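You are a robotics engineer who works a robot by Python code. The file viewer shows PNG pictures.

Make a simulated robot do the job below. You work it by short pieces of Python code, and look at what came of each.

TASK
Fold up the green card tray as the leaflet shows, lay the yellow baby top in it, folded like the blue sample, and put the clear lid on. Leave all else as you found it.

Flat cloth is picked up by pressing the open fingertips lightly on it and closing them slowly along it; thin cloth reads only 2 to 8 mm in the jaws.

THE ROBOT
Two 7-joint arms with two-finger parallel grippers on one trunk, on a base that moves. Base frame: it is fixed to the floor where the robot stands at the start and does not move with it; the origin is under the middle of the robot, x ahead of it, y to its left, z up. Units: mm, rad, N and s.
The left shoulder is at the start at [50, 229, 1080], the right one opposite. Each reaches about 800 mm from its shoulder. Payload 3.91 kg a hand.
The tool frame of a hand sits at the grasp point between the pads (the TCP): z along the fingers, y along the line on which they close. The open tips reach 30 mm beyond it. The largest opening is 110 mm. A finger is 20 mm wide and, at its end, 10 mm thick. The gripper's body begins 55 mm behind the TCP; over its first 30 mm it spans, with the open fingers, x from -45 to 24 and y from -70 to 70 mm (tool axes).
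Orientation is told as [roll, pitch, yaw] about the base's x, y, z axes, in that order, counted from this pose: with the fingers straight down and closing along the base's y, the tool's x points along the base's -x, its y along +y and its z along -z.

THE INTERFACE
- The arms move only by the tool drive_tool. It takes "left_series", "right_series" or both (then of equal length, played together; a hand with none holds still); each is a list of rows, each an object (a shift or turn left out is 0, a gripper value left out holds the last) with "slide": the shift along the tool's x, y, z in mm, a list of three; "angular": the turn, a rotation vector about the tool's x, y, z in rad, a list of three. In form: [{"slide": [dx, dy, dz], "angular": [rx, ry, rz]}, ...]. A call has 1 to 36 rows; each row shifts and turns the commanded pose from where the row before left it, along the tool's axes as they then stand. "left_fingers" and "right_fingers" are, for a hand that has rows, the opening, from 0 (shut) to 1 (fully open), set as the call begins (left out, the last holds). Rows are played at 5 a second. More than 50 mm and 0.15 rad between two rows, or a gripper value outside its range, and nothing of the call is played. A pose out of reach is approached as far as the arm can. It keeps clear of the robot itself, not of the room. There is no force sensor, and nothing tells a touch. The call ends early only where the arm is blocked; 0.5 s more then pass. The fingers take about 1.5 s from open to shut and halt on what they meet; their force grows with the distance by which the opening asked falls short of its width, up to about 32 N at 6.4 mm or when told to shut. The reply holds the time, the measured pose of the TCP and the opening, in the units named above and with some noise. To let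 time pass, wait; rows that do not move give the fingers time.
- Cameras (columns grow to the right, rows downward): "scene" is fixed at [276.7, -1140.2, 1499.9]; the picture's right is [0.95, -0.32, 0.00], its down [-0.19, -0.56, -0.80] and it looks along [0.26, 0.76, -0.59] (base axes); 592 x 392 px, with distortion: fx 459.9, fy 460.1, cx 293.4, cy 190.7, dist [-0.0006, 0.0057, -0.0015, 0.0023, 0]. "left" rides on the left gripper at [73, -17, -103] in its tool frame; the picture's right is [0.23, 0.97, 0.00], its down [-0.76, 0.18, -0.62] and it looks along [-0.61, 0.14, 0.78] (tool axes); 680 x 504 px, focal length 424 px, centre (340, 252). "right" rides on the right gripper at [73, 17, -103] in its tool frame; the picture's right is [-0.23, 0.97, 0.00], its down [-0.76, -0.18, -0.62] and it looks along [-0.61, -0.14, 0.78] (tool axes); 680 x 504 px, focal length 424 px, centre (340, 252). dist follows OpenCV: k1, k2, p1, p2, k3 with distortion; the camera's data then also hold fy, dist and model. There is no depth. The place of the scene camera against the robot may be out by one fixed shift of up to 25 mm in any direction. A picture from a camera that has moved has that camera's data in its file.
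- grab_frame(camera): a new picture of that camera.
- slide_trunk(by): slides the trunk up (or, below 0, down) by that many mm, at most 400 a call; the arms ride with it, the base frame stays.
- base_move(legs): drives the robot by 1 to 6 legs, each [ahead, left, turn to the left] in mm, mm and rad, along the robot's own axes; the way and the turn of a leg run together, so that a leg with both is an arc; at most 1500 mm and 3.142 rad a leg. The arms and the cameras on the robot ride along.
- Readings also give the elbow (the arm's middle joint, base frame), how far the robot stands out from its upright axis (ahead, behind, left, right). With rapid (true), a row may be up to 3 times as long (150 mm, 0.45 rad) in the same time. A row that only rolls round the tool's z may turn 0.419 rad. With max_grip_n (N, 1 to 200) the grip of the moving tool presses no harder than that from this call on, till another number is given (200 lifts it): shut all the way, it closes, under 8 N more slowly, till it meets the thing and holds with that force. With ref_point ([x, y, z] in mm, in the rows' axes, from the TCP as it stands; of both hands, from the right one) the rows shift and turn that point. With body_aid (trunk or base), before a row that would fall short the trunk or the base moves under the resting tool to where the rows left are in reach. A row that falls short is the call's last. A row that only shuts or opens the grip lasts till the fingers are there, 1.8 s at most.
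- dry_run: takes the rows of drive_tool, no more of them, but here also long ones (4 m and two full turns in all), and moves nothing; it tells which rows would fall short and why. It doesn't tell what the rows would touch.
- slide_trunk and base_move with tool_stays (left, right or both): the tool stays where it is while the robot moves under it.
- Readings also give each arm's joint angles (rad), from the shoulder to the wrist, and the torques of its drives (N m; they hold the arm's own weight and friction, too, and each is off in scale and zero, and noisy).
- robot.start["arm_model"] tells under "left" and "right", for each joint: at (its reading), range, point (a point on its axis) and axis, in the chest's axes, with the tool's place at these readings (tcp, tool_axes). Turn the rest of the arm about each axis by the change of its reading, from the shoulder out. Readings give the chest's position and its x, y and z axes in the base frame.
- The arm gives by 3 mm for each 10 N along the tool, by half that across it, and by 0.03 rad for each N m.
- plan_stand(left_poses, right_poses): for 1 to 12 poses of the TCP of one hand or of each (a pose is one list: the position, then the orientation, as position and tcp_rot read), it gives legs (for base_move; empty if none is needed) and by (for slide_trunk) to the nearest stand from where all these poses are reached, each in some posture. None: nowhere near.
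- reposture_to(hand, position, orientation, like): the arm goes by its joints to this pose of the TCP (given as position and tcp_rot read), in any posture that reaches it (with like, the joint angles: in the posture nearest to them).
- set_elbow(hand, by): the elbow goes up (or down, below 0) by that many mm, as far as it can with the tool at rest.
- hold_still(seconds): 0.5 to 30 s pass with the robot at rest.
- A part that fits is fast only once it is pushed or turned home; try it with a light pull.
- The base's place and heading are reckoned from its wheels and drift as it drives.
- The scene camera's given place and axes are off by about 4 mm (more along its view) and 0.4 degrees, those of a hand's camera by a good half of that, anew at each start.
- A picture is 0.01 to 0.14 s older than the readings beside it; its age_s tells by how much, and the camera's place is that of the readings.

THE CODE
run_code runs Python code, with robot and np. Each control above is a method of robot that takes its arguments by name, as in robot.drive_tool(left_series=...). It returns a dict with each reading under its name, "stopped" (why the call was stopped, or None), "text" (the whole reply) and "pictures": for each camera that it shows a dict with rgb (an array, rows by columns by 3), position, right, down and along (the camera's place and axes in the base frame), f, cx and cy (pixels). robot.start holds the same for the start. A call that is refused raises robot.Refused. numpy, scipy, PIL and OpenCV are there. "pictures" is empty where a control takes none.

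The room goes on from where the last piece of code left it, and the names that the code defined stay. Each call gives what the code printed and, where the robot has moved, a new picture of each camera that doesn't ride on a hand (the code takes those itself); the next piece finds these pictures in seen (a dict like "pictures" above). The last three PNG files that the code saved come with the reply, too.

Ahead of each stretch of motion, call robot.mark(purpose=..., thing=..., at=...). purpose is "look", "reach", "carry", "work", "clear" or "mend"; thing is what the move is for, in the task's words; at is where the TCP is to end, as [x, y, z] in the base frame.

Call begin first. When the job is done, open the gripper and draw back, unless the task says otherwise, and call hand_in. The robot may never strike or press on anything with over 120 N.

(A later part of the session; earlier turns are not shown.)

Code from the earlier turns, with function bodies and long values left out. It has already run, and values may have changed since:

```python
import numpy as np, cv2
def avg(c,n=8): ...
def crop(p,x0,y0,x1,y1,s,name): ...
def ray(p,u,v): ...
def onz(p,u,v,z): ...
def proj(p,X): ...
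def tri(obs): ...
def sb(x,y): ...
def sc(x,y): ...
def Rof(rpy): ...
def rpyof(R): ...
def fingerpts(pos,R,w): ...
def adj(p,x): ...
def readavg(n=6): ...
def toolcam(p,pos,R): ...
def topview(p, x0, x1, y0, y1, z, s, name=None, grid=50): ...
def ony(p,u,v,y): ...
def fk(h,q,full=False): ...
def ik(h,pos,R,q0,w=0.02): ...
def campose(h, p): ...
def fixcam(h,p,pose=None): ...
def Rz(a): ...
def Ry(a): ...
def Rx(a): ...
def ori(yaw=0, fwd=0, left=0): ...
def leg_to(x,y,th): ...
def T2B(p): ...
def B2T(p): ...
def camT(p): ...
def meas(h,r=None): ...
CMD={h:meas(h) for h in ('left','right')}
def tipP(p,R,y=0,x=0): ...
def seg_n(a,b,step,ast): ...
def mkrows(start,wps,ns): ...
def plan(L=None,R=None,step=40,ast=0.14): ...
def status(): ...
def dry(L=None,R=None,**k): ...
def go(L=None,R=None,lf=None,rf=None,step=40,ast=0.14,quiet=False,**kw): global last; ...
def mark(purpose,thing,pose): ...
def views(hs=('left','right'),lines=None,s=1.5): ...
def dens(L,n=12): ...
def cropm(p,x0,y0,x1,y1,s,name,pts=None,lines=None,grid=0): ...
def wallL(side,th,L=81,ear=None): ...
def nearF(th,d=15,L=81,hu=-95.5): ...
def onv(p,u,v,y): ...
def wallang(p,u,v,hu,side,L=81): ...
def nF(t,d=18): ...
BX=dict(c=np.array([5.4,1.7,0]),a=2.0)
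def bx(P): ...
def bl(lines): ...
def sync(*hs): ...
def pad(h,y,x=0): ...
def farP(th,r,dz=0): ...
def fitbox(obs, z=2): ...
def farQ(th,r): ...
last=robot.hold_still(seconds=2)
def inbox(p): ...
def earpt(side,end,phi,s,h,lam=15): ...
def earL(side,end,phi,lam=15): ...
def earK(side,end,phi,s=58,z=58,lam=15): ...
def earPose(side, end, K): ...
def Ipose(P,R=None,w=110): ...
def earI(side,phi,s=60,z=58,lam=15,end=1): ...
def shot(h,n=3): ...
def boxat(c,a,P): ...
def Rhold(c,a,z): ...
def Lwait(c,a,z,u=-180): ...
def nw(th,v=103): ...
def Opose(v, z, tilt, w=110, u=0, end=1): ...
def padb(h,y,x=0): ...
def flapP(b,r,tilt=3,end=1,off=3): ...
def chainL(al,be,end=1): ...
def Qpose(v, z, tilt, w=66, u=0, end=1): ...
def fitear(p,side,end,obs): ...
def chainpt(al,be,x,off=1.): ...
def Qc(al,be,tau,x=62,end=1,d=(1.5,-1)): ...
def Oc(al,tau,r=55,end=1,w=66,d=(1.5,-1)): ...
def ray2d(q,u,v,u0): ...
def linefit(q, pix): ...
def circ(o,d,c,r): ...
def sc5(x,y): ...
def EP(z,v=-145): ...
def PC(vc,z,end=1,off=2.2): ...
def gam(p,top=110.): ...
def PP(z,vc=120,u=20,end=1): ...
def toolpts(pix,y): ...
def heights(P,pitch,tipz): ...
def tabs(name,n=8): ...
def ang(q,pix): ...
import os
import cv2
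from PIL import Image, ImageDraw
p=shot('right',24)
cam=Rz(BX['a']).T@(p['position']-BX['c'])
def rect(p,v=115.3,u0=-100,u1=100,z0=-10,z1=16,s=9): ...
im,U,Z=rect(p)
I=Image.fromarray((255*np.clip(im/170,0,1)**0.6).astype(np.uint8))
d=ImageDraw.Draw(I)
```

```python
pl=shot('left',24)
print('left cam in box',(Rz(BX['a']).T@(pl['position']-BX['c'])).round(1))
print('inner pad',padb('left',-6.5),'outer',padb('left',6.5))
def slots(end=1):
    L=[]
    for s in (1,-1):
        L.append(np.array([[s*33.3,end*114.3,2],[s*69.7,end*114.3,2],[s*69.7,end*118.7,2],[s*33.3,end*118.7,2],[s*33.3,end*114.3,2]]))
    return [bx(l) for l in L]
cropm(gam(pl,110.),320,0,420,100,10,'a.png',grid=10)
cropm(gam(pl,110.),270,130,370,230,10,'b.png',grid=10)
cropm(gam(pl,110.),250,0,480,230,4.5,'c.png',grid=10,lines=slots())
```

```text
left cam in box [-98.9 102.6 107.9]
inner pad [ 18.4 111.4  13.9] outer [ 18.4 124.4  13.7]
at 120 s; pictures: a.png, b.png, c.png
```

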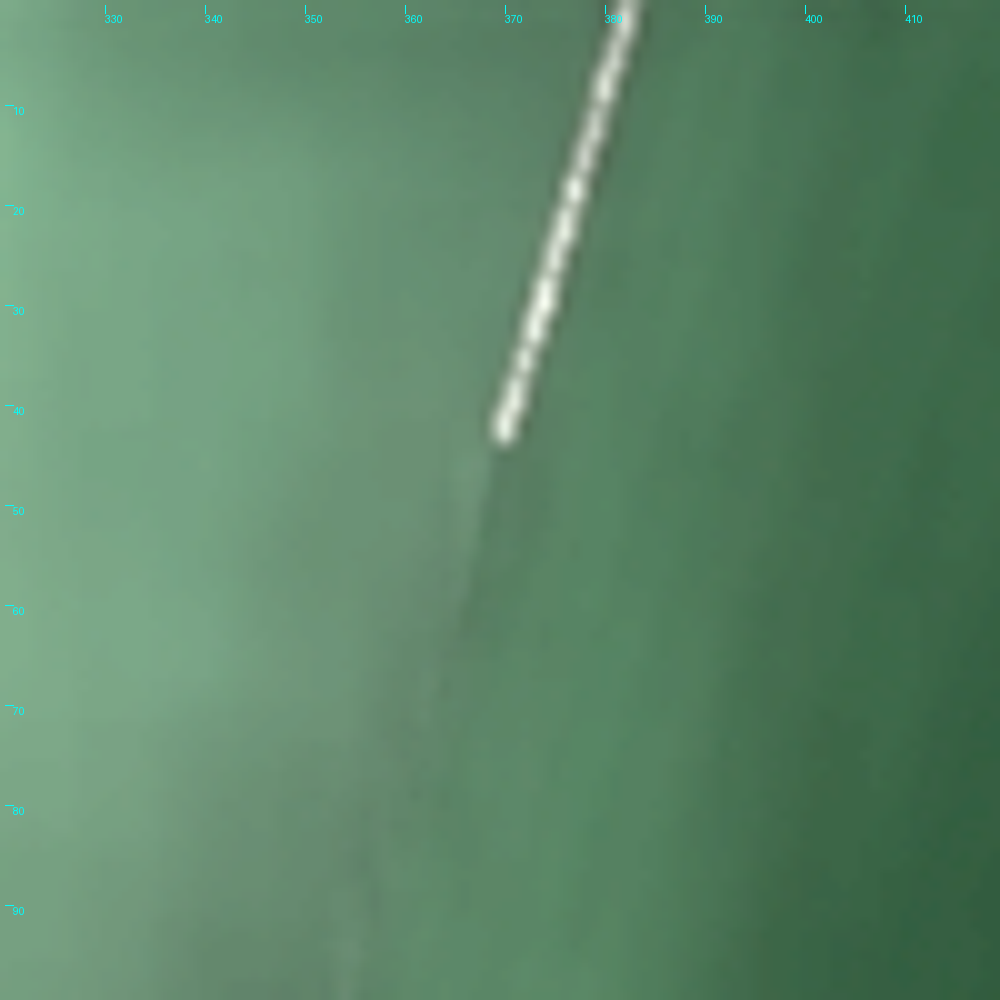

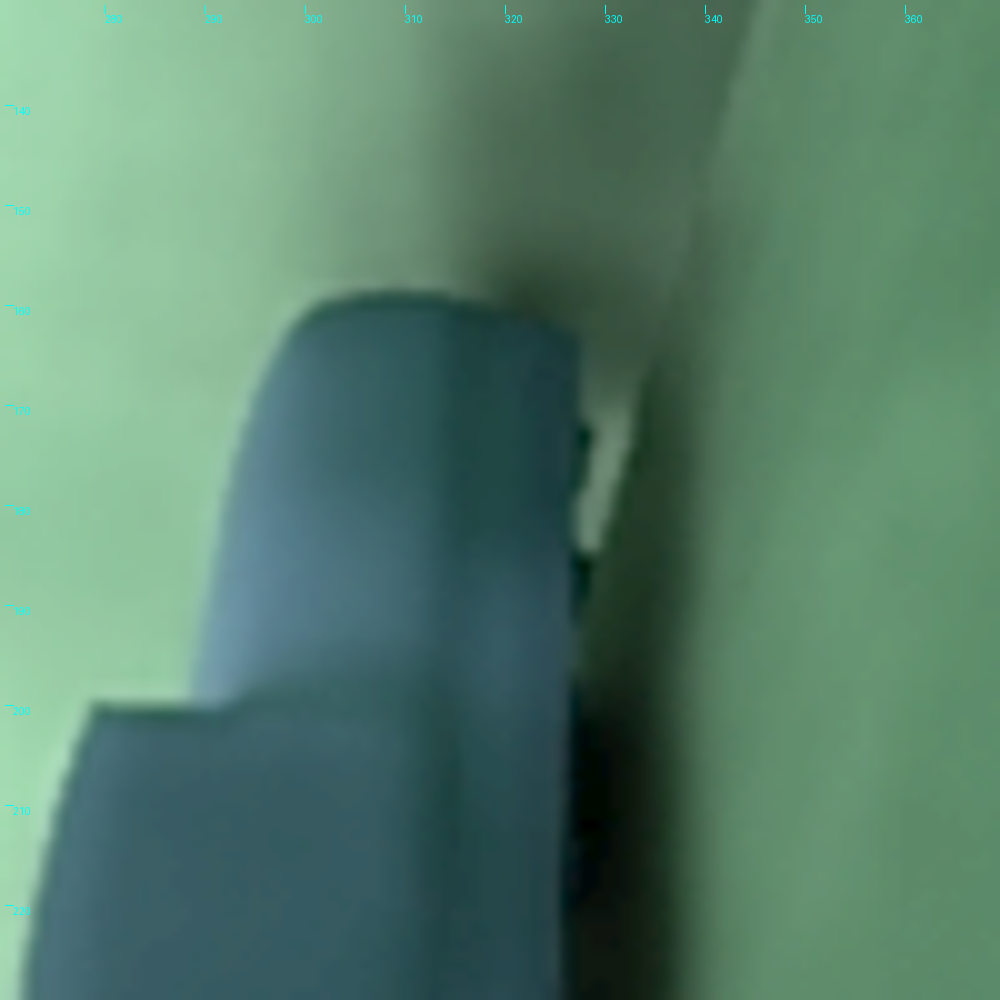

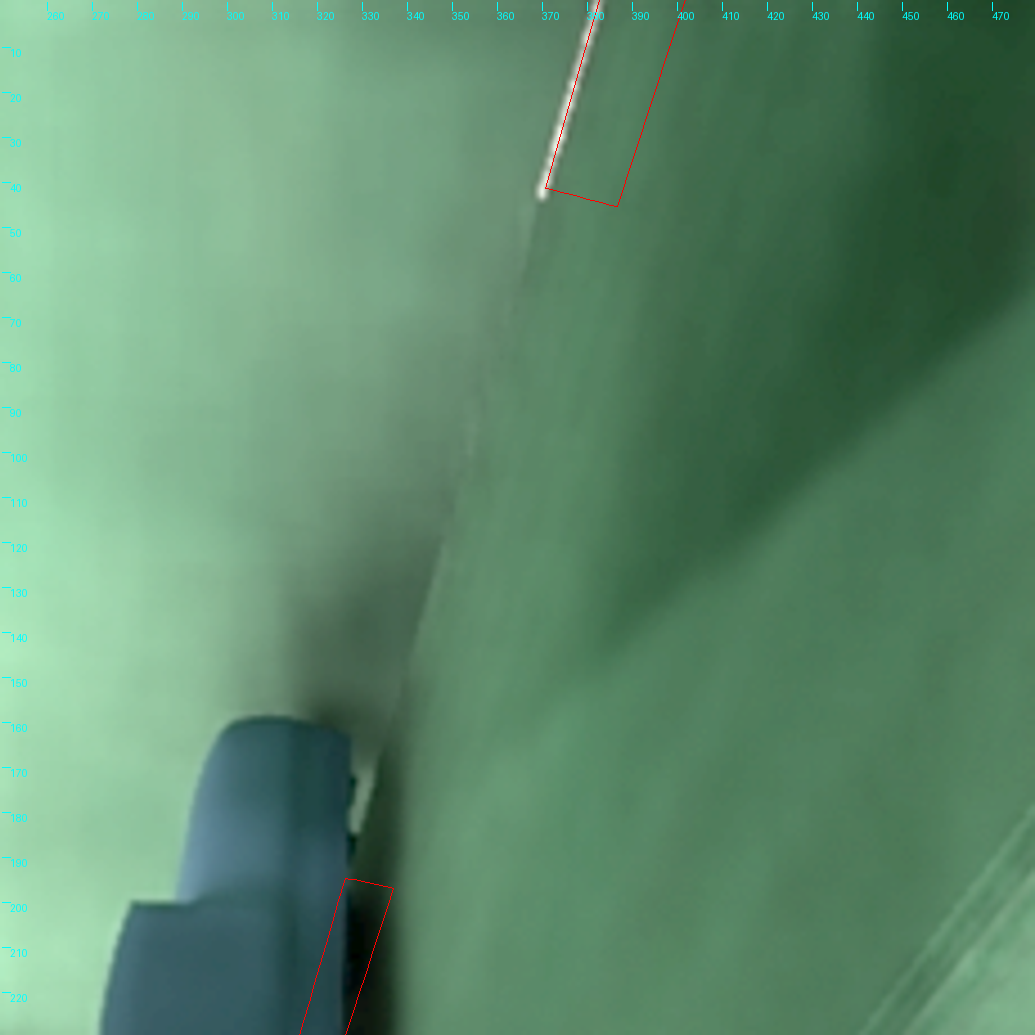

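```python
import json,glob
fs=sorted(glob.glob('pics/*.json'))
print(open(fs[-1]).read()[:800])
rows=[]
for f in fs:
    j=json.load(open(f)); 
    rows.append((f,j))
print(rows[-1][1].keys())
prev=None
for f,j in rows[-330:]:
    cam=f.split('_')[-1][:-5]
    pos=np.round(np.array(j.get('position',[0,0,0]))/3).tolist()
    key=(cam,j.get('t'))
    if key!=prev: print(f,j.get('t'),np.round(B2T(j['position']),0) if 'position' in j else '',os.path.getmtime(f)%10000)
    prev=key
```

```text
{"position": [558.0, -507.3, 930.4], "right": [-0.3428, 0.9345, -0.0955], "down": [0.46, 0.2556, 0.8504], "along": [0.8191, 0.2476, -0.5175], "f": 423.9, "cx": 340.0, "cy": 252.0, "age_s": 0.036}
dict_keys(['position', 'right', 'down', 'along', 'f', 'cx', 'cy', 'age_s'])
pics/376_scene.json None [-469. -480.  680.] 0.0
pics/386_left.json None [-59.  95. 156.] 0.0
pics/394_right.json None [  -9. -167.  208.] 0.0
pics/398_left.json None [-59.  95. 152.] 0.0
pics/406_scene.json None [-469. -480.  680.] 0.0
pics/419_left.json None [-59.  96. 155.] 0.0
pics/427_scene.json None [-469. -480.  680.] 0.0
pics/441_left.json None [-85.  98. 112.] 0.0
pics/449_scene.json None [-469. -480.  680.] 0.0
pics/461_left.json None [-84.  97. 113.] 0.0
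pics/474_scene.json None [-469. -480.  680.] 0.0
pics/485_right.json None [  -9. -169.  208.] 0.0
pics/488_left.json None [-85.  96. 122.] 0.0
pics/506_scene.json None [-469. -480.  680.] 0.0
pics/518_left.json None [-84.  99. 112.] 0.0
pics/531_scene.json None [-469. -480.  680.] 0.0
pics/575_right.json None [  -9. -103.  118.] 0.0
pics/583_scene.json None [-469. -480.  680.] 0.0
pics/584_right.json None [  -9. -103.  118.] 0.0
pics/602_left.json None [-85.  96. 113.] 0.0
pics/608_scene.json None [-469. -480.  680.] 0.0
pics/610_right.json None [ -11. -104.  119.] 0.0
pics/618_left.json None [-84.  97. 112.] 0.0
pics/624_scene.json None [-469. -480.  680.] 0.0
pics/646_right.json None [ -12. -104.  120.] 0.0
pics/654_left.json None [-84.  96. 110.] 0.0
pics/660_scene.json None [-469. -480.  680.] 0.0
pics/661_right.json None [ -12. -104.  120.] 0.0
pics/669_left.json None [-84.  96. 110.] 0.0
pics/672_right.json None [ -12. -104.  120.] 0.0
pics/675_scene.json None [-469. -480.  680.] 0.0
pics/678_right.json None [ -12. -104.  120.] 0.0
pics/702_left.json None [-84.  96. 110.] 0.0
at 120 s; pictures: none, as the robot has not moved
```

```python
def load(cam,i0,i1):
    ims=[];j=None
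    for i in range(i0,i1):
        f=f'pics/{i:03d}_{cam}.png'
        if os.path.exists(f):
            ims.append(np.array(Image.open(f).convert('RGB'),float)); j=json.load(open(f[:-3]+'json'))
    q={k:(np.array(v) if isinstance(v,list) else v) for k,v in j.items()}; q['rgb']=np.mean(ims,0)
    return camT(fixcam(cam,q)),len(ims)
out=[]
for a,b in [(575,583),(584,602),(610,618),(646,654),(661,669),(678,702)]:
    q,n=load('right',a,b); print(a,n,(Rz(BX['a']).T@(q['position']-BX['c'])).round(1))
    im,U,Z=rect(q,u0=-80,u1=80,z0=-3,z1=9,s=10); out.append(im); out.append(np.full((4,im.shape[1],3),255.))
Image.fromarray((255*np.clip(np.vstack(out)/170,0,1)**0.6).astype(np.uint8)).save('a.png')
out=[]
for a,b in [(441,449),(461,474),(518,531),(602,608),(618,624),(654,660),(702,726)]:
    q,n=load('left',a,b); print(a,n,(Rz(BX['a']).T@(q['position']-BX['c'])).round(1))
    im=q['rgb'][0:240,310:400]; out.append(cv2.resize(im,None,fx=3,fy=3,interpolation=cv2.INTER_CUBIC)); out.append(np.full((720,4,3),255.))
Image.fromarray((255*np.clip(np.hstack(out)/120,0,1)**0.6).astype(np.uint8)).save('b.png')
```

```text
575 8 [-19.  -91.9 117.4]
584 16 [-21.7 -93.5 118.4]
610 8 [-21.6 -93.  118.4]
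646 8 [-22.1 -92.9 118.6]
661 8 [-22.1 -92.9 118.6]
678 24 [-22.1 -92.9 118.6]
441 8 [-99.9 104.4 108.9]
461 12 [-100.2  101.9  119.5]
518 12 [-100.5  103.3  114.4]
602 6 [-99.3 102.4 110.5]
618 6 [-98.8 103.3 109.3]
654 6 [-98.9 102.6 107.9]
702 24 [-98.9 102.6 107.9]
at 120 s; pictures: a.png, b.png
```

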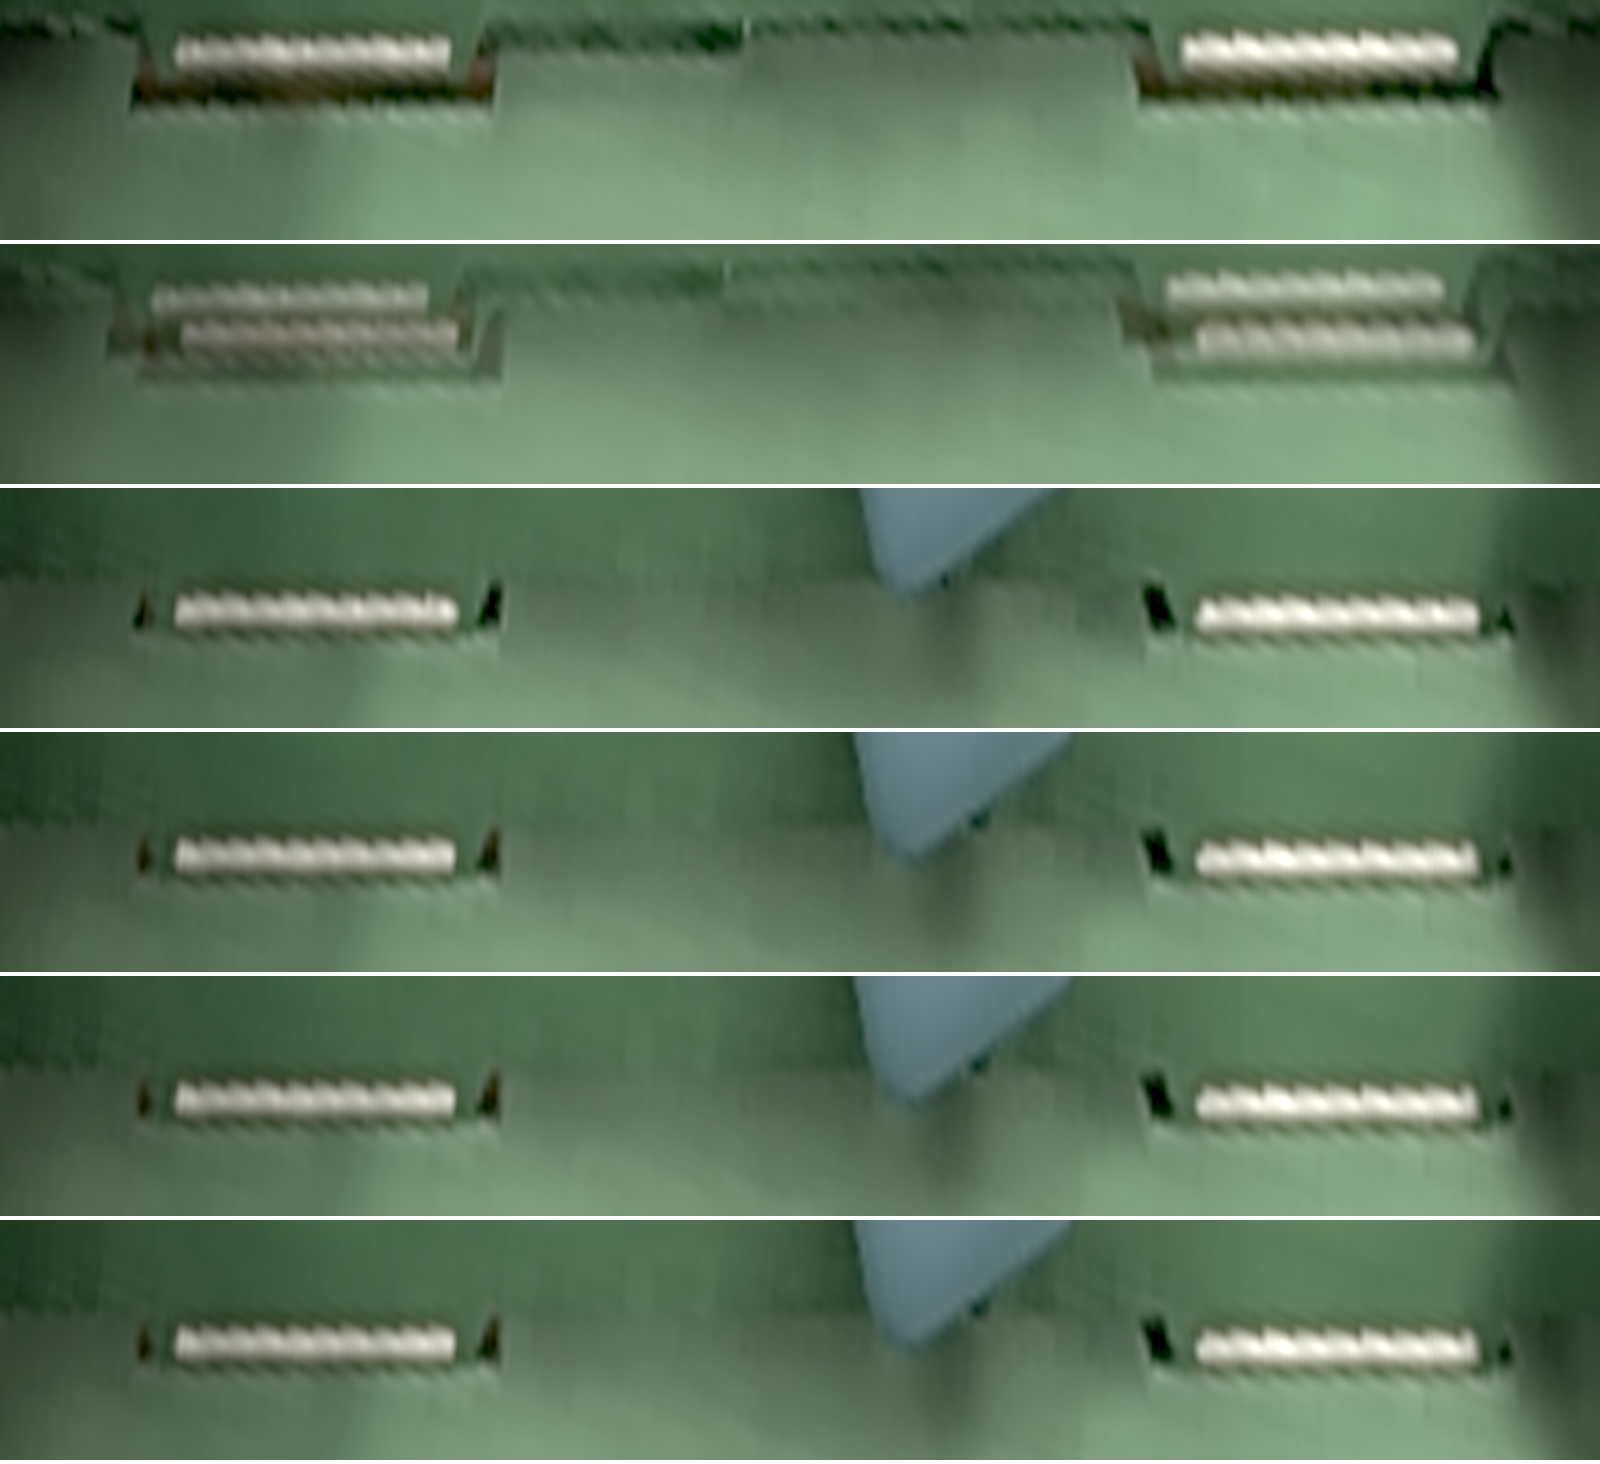

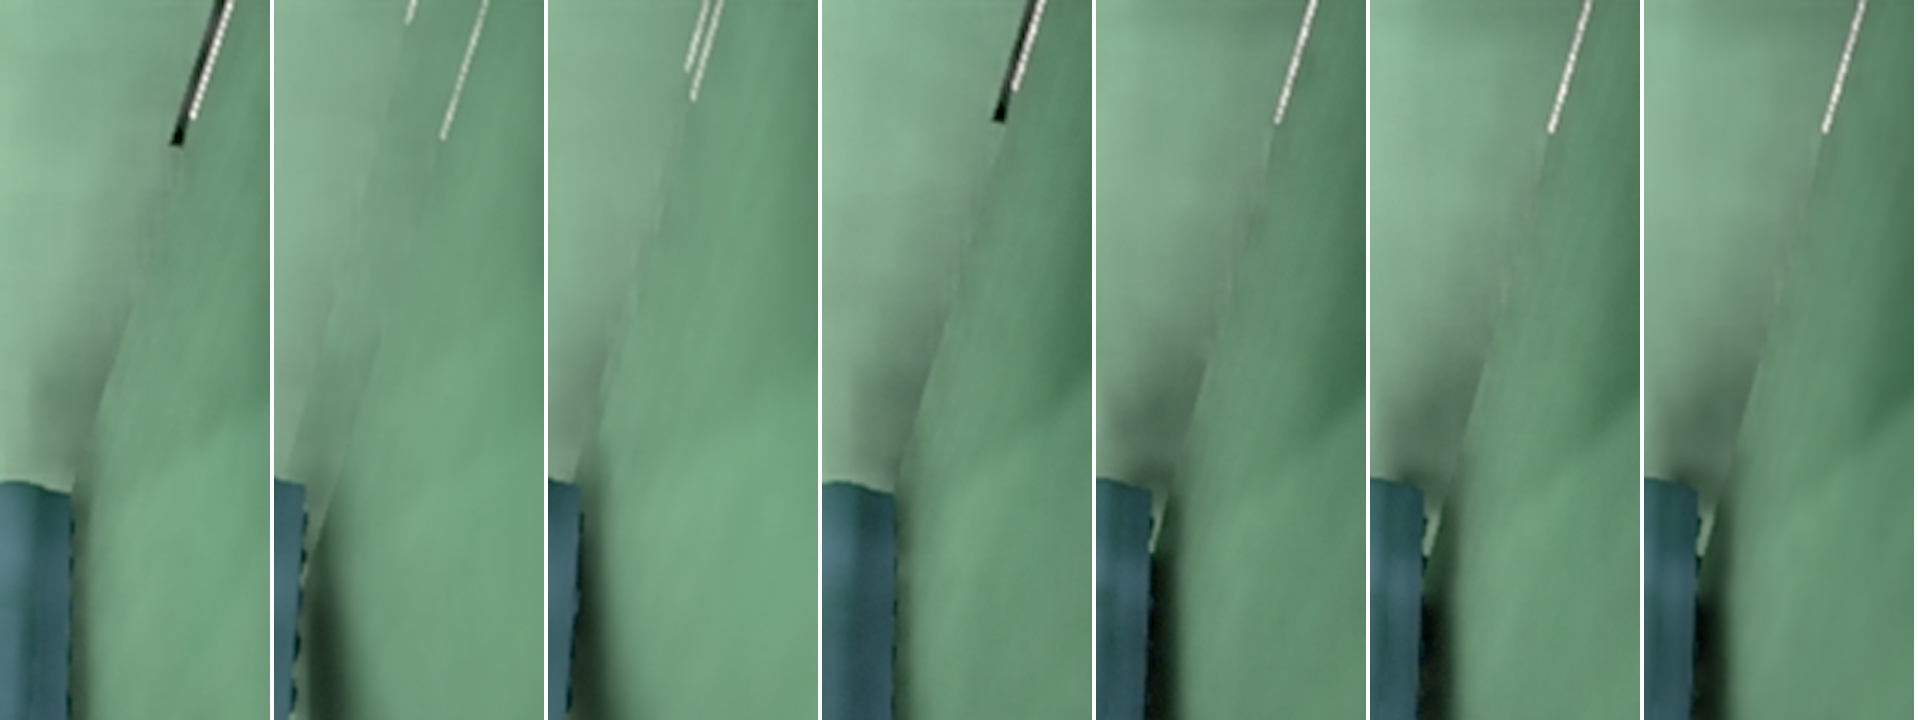

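```python
cropm(gam(pl,110.),320,260,480,380,9,'a.png',grid=10)
cropm(gam(pl,110.),480,0,680,160,7,'b.png',grid=10)
cropm(gam(p,120.),0,0,680,420,2.4,'c.png',grid=20)
```

```text
at 120 s; pictures: a.png, b.png, c.png
```

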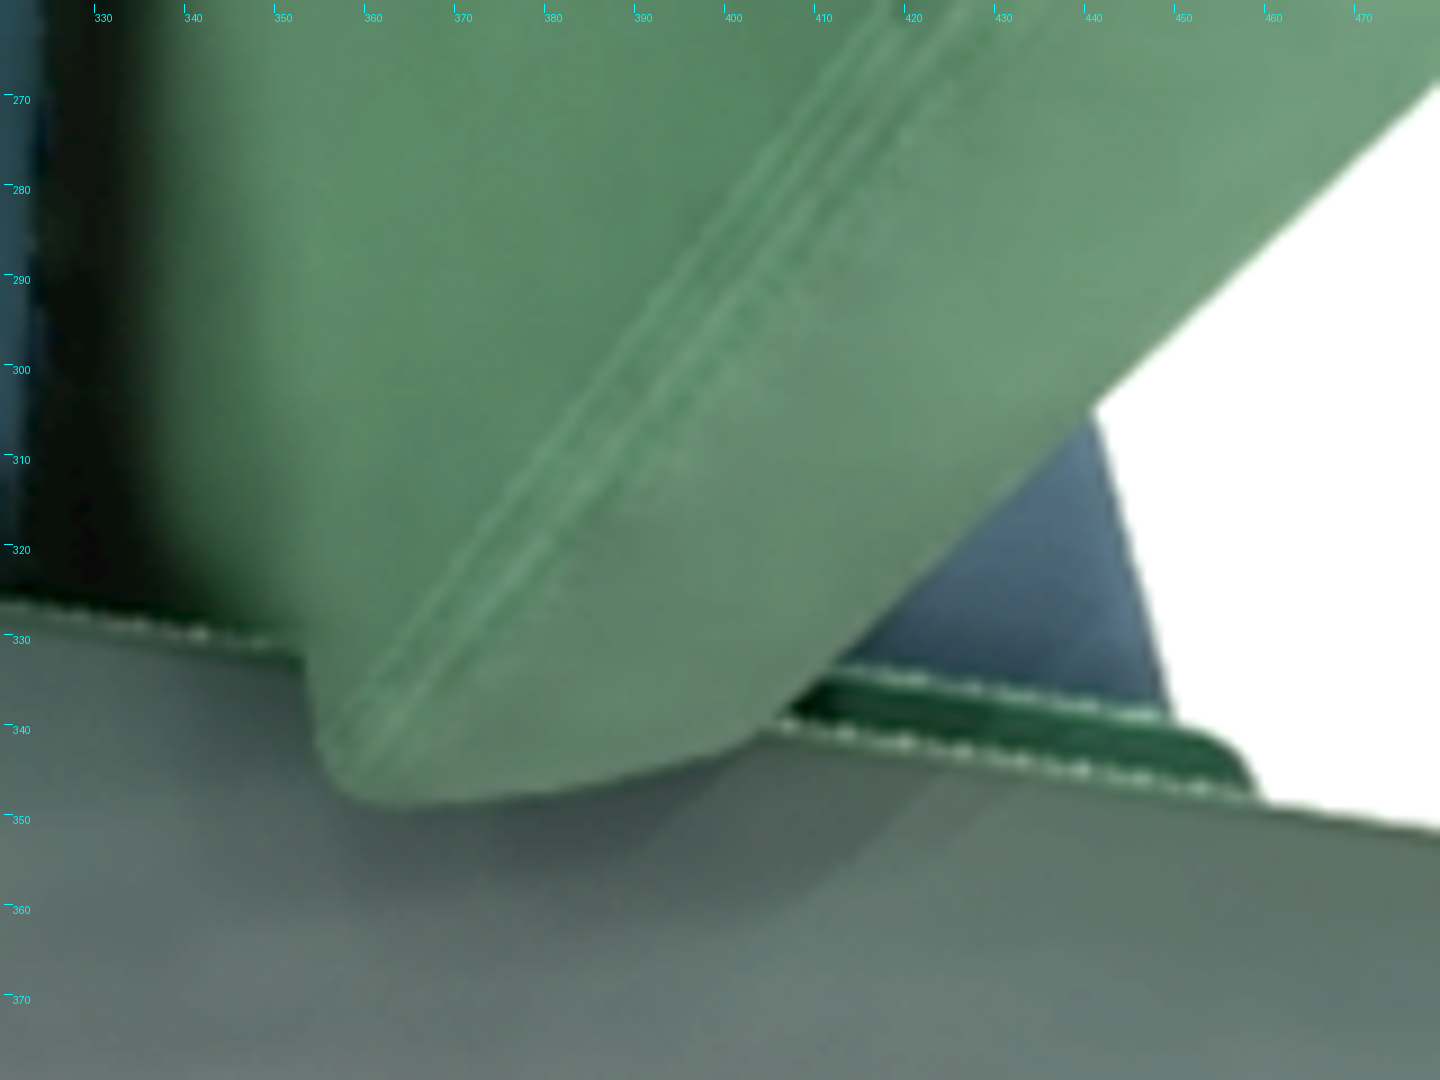

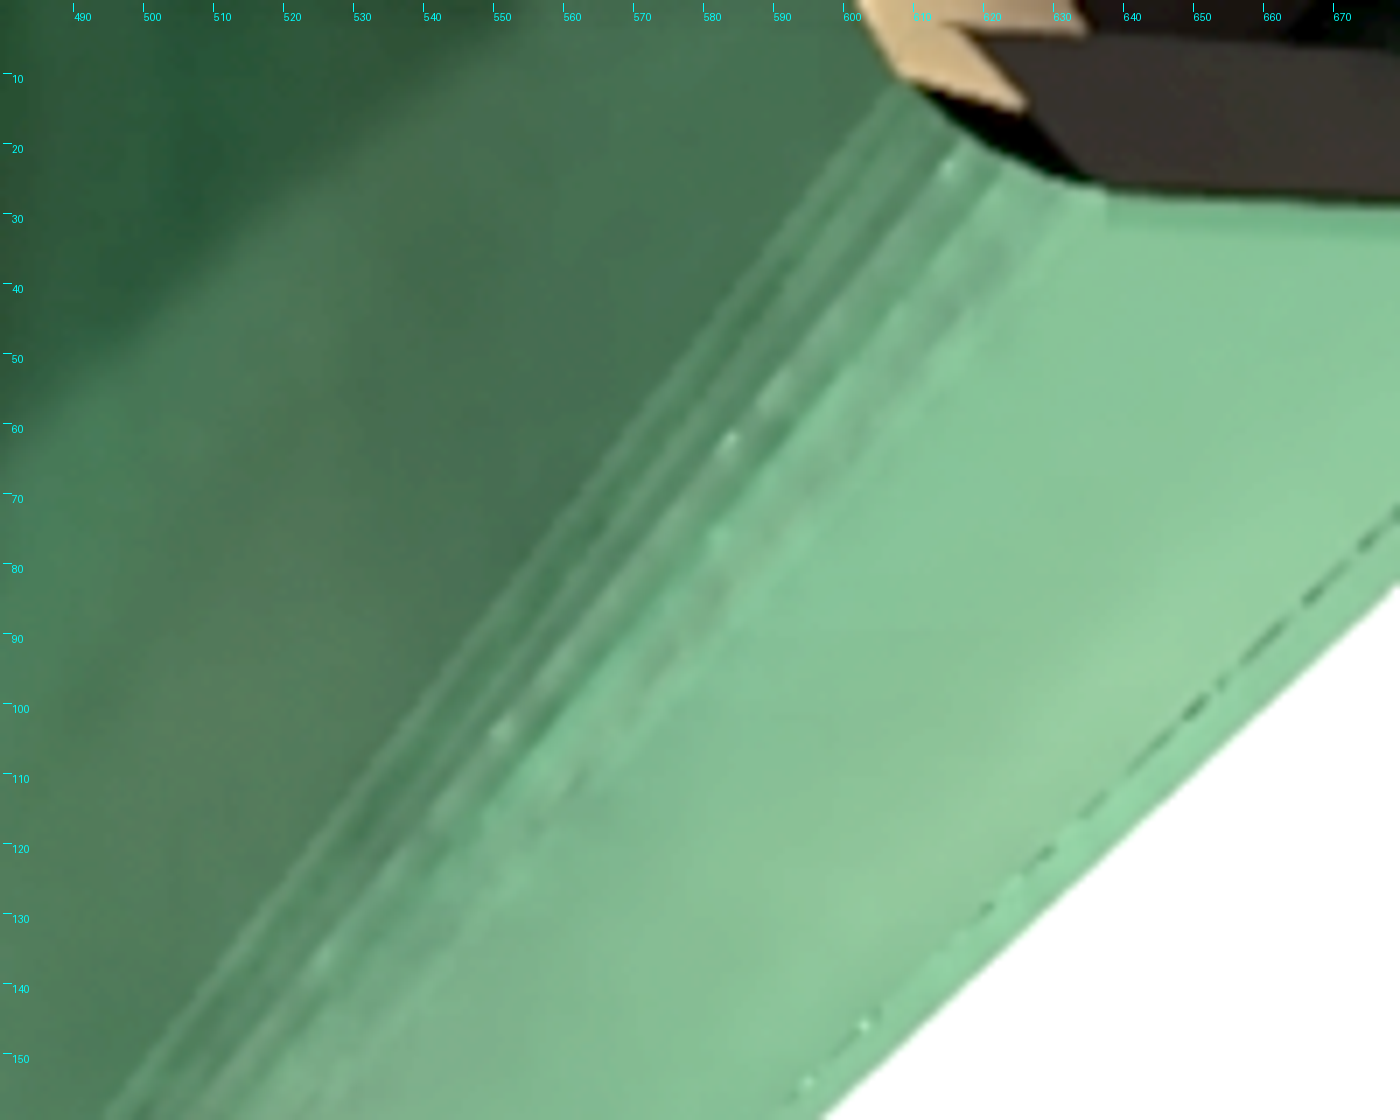

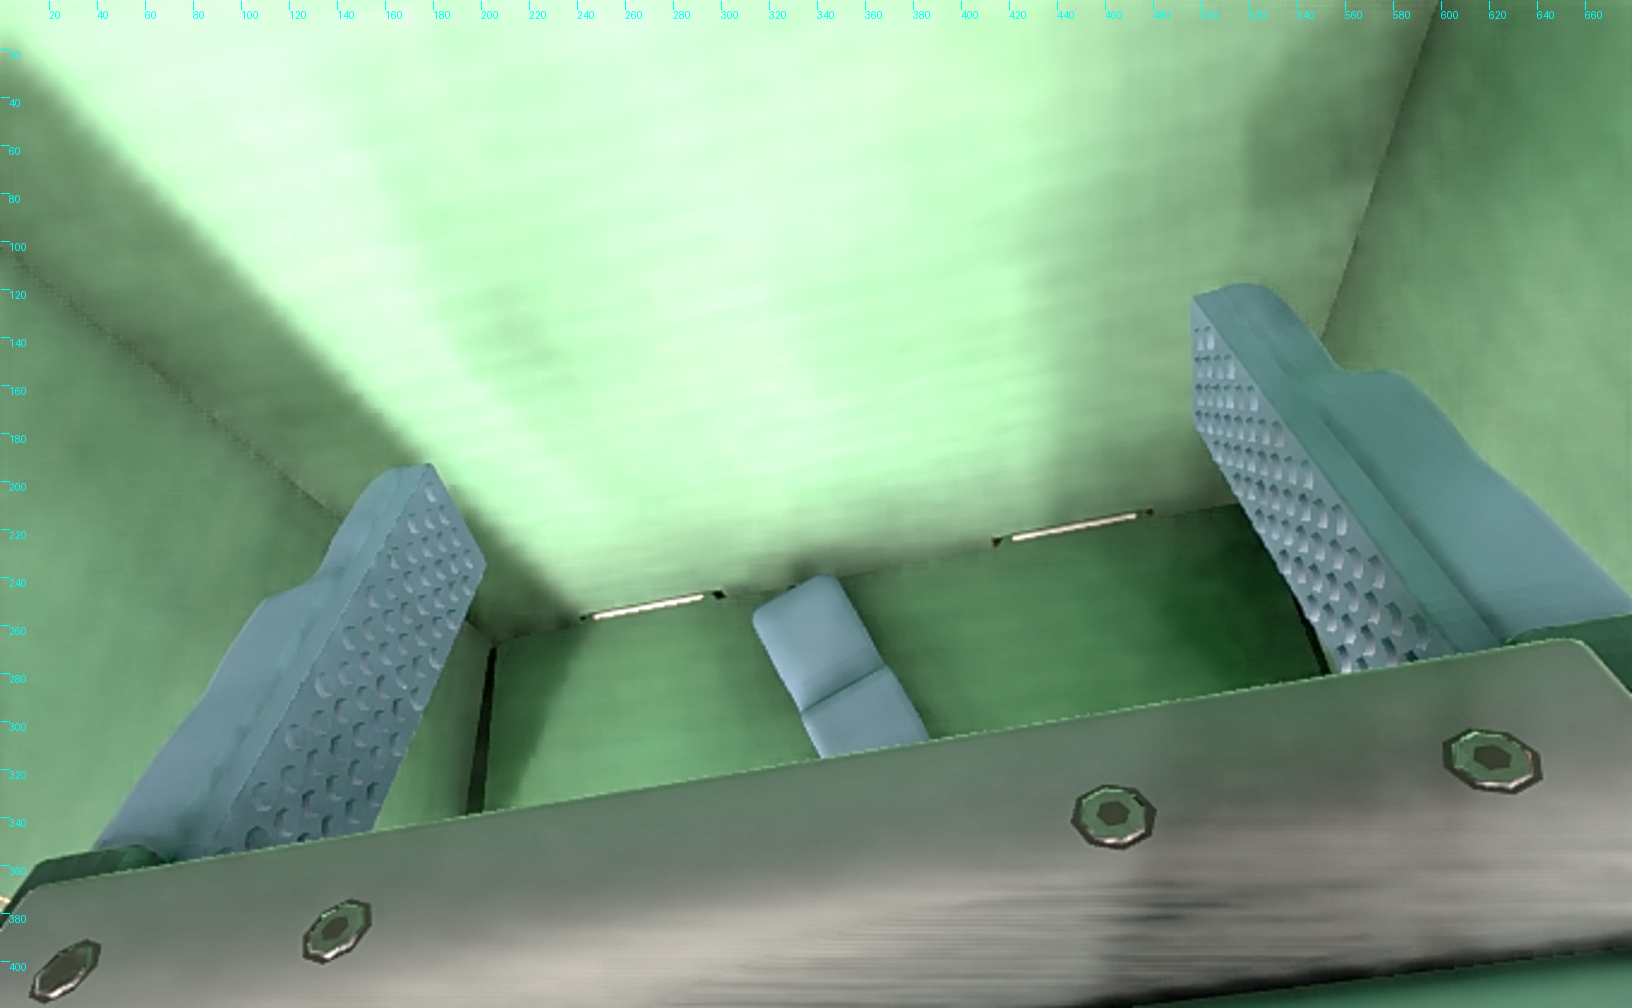

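```python
r=robot.grab_frame(camera='left'); print([k for k in r.keys()])
def torq(h,n=12):
    T=[];
    for i in range(n):
        r=robot.grab_frame(camera='scene'); k=[k for k in r if h in k and 'torq' in k]
        T.append(r[k[0]])
    return np.mean(T,0),np.std(T,0)
try:
    TQ1=torq('left'); print(TQ1)
except Exception as e: print(e)
ps=shot('scene',8)
def leanlines(ths=(0,4,8,12)):
    L=[]
    for th in ths:
        t=np.radians(th)
        for s in (1,-1):
            L.append(bx([[s*(98+81*np.sin(t)),-120.5,1+81*np.cos(t)],[s*(98+81*np.sin(t)),120.5,1+81*np.cos(t)]]))
    return L
cropm(gam(ps,200.),300,185,460,315,9,'a.png',lines=leanlines((0,8)),grid=10)
cropm(gam(ps,200.),300,185,460,315,9,'c.png',grid=10)
cropm(gam(p,120.),0,250,240,420,6,'b.png',lines=leanlines((0,4,8)),grid=10)
```

```text
['stopped', 'text', 'taken', 'pictures']
list index out of range
at 120 s; pictures: a.png, c.png, b.png
```

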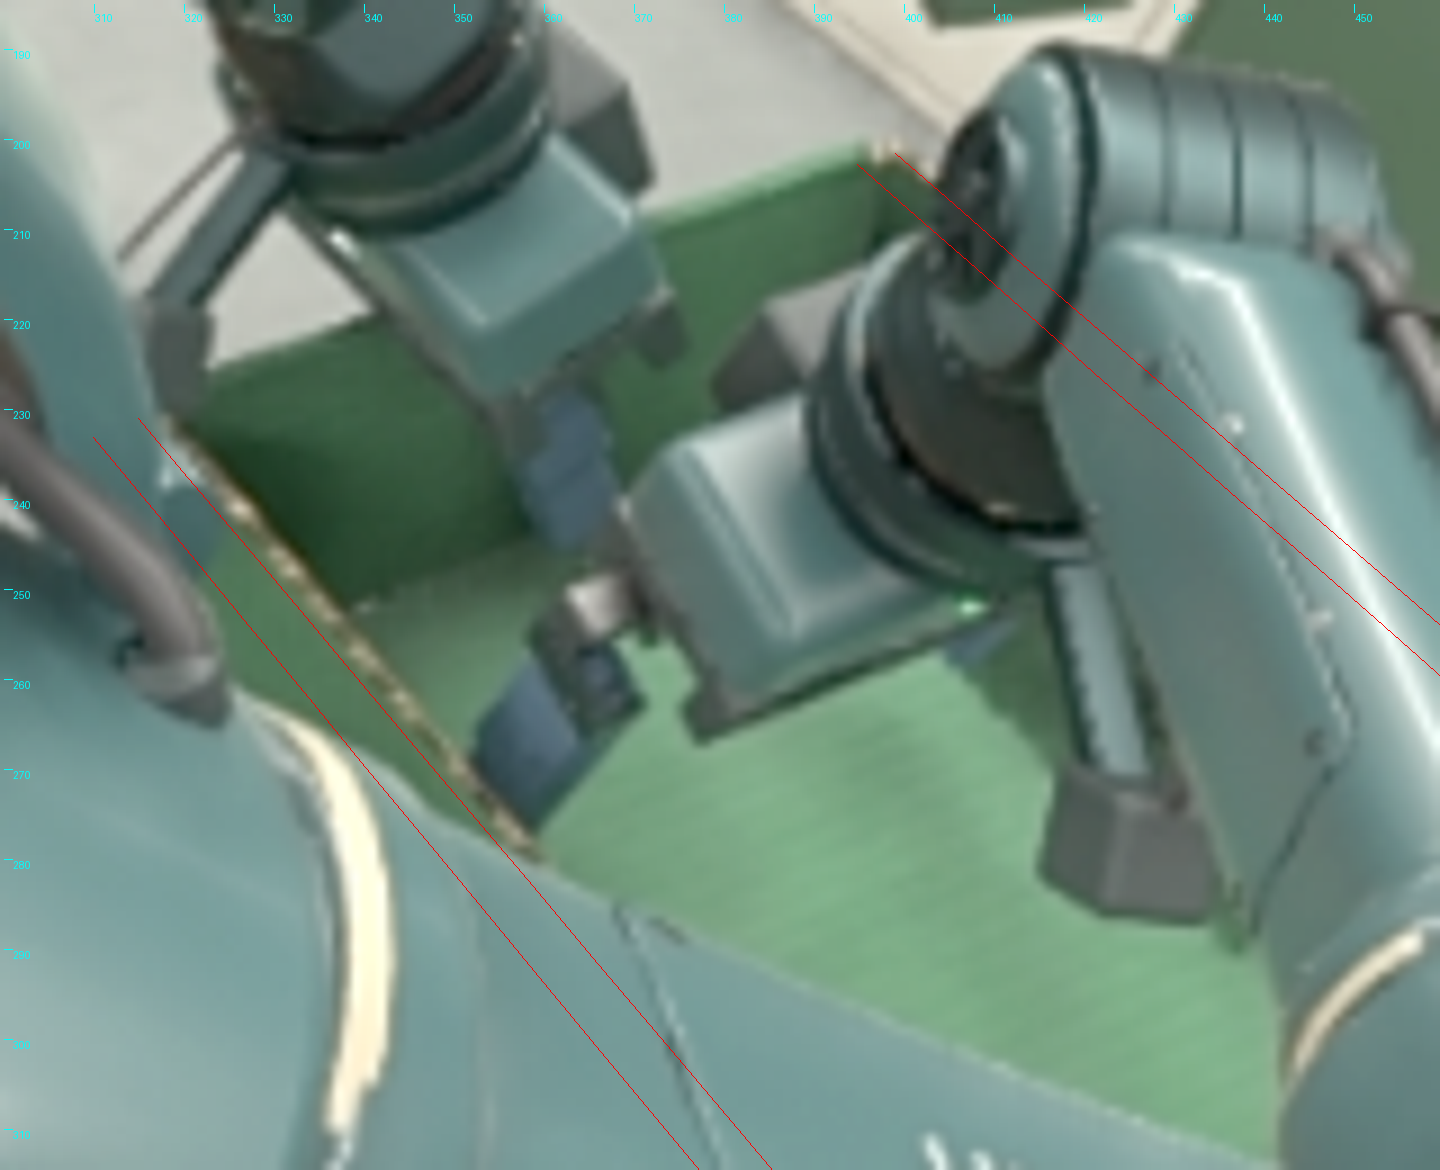

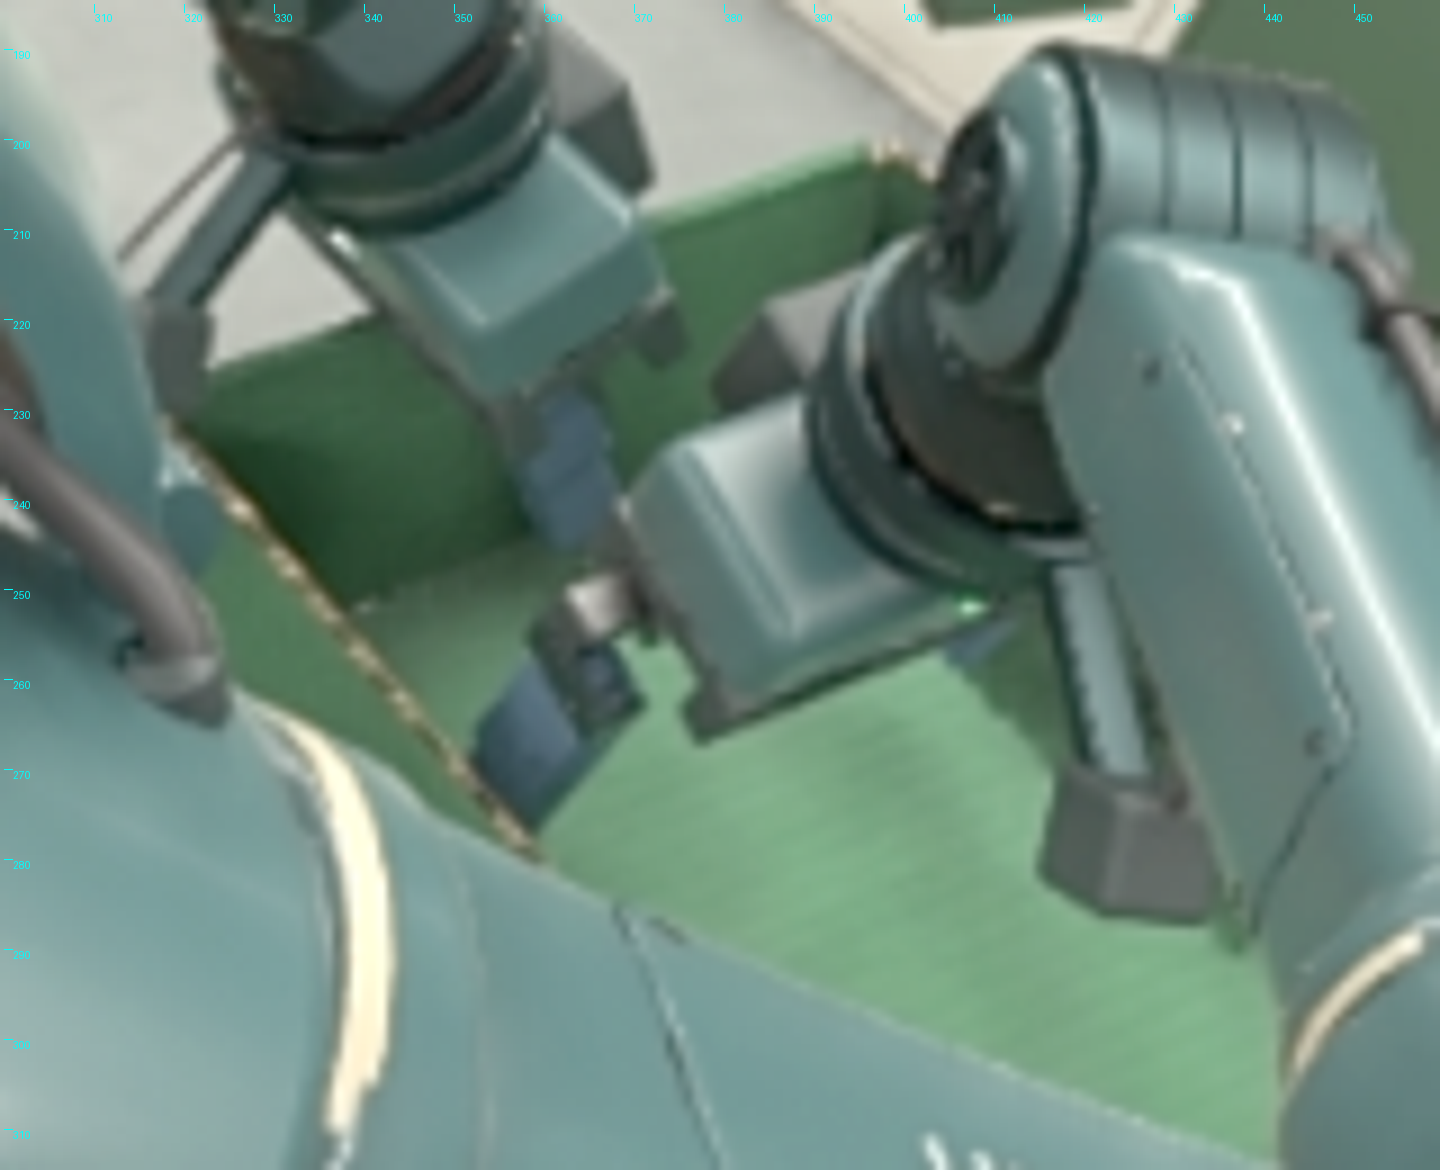

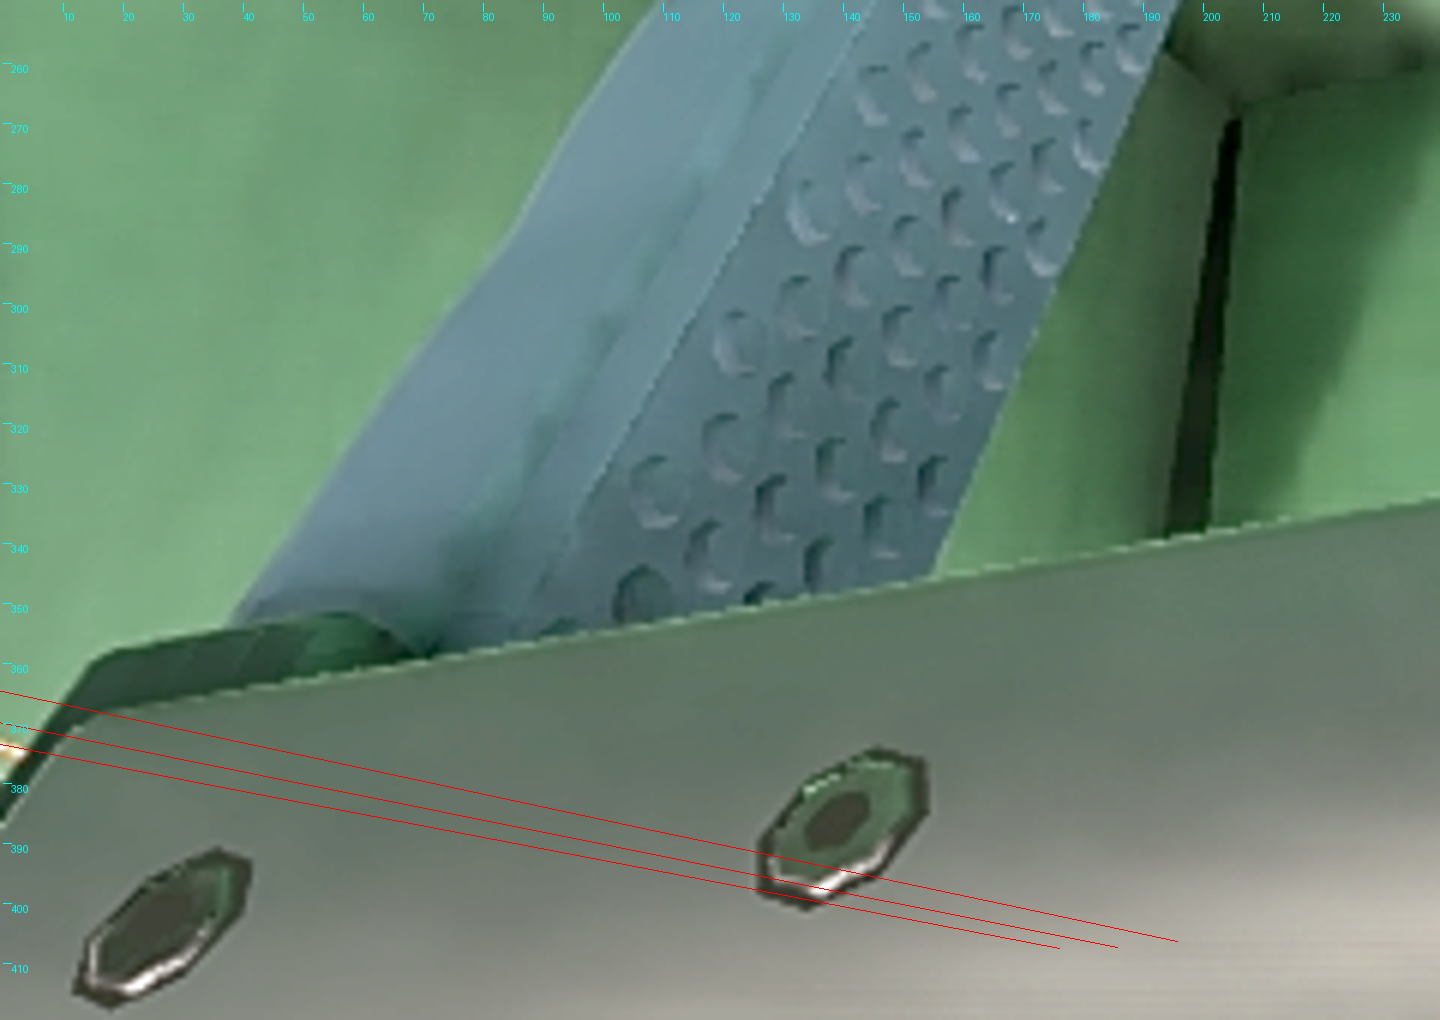

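```python
print([k for k in last.keys()])
tk=[k for k in last if 'left' in k and 'torq' in k][0]
LOG=[]
def rec():
    a=shot('left',6); b=shot('right',6)
    LOG.append(dict(pl=a,pr=b,tq=np.array(last[tk]),q=np.array(last['left_joints']) if 'left_joints' in last else None,pose=meas('left'),cmd=CMD['left']))
rec()
mark('work','green card tray: left inner wall',PP(22))
for z in (4,13,17,22):
    go(L=[PP(z)],step=6); rec()
def sheet(LOG):
    A=[];B=[]
    for e in LOG:
        im,U,Z=rect(e['pr'],u0=-80,u1=80,z0=-3,z1=9,s=9); A+= [im,np.full((4,im.shape[1],3),255.)]
        im=e['pl']['rgb'][290:380,335:425]; B+=[cv2.resize(im,None,fx=4,fy=4,interpolation=cv2.INTER_CUBIC),np.full((360,4,3),255.)]
    Image.fromarray((255*np.clip(np.vstack(A)/170,0,1)**0.6).astype(np.uint8)).save('a.png')
    Image.fromarray((255*np.clip(np.hstack(B)/120,0,1)**0.6).astype(np.uint8)).save('b.png')
sheet(LOG)
for e in LOG: print(e['tq'].round(2))
```

```text
['stopped', 'text', 't', 'left_position', 'left_tcp_rot', 'left_grip_width', 'left_joint angles', 'left_joint torques', 'left_elbow', 'right_position', 'right_tcp_rot', 'right_grip_width', 'right_joint angles', 'right_joint torques', 'right_elbow', "left joints allow a turn about the tool's z of", 'trunk travel left (down, up)', 'robot x, y, heading', 'stands out', 'chest position', 'chest axes', 'pictures']
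2 rows t 121.3
left tip [ 33.8 108.8  15.1] err [-0.5 -2.4 11.3] rot [-0.01  0.02 -0.01] w 12.8 q [ 1.13  0.57 -1.74  1.75  0.73 -1.16  1.39]
right tip [11.5 18.5 30.6] err [-2.9  0.4  2.6] rot [-0.  0. -0.] w 110.0 q [ 0.92  0.39 -1.34  1.51  1.19 -1.1  -0.53]
2 rows t 122.0
left tip [ 34.2 109.9  17.6] err [-0.3 -1.4  4.7] rot [-0.01  0.01 -0.01] w 13.0 q [ 1.14  0.57 -1.76  1.76  0.73 -1.16  1.41]
right tip [12.5 16.2 28.1] err [-1.9 -1.8  0.1] rot [-0.  0. -0.] w 110.0 q [ 0.92  0.39 -1.34  1.51  1.19 -1.1  -0.53]
1 rows t 122.5
left tip [ 34.6 110.5  18.4] err [-0.1 -1.1  1.5] rot [-0.  0. -0.] w 13.0 q [ 1.14  0.57 -1.75  1.77  0.72 -1.16  1.41]
right tip [12.5 16.4 28. ] err [-1.8 -1.6  0. ] rot [-0.  0. -0.] w 110.0 q [ 0.92  0.39 -1.34  1.51  1.19 -1.1  -0.53]
1 rows t 123.1
left tip [ 34.6 111.5  22.4] err [-0.2 -0.   0.4] rot [-0. -0. -0.] w 13.3 q [ 1.15  0.57 -1.75  1.78  0.72 -1.18  1.41]
right tip [12.6 16.5 27.9] err [-1.7 -1.5 -0.1] rot [-0.  0. -0.] w 110.0 q [ 0.92  0.39 -1.34  1.51  1.19 -1.1  -0.53]
[-1.64 -0.94 -3.81 -4.72  0.33  1.51 -0.19]
[ 6.16  0.04  0.9  -3.1  -0.23  0.71  0.04]
[11.27  1.65  5.07 -1.29 -0.41  0.24 -0.02]
[11.94  1.34  5.85 -0.39 -0.44  0.27 -0.15]
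[13.41  0.93  7.05  0.38 -0.47  0.35 -0.09]
at 123 s; pictures: scene, a.png, b.png
```

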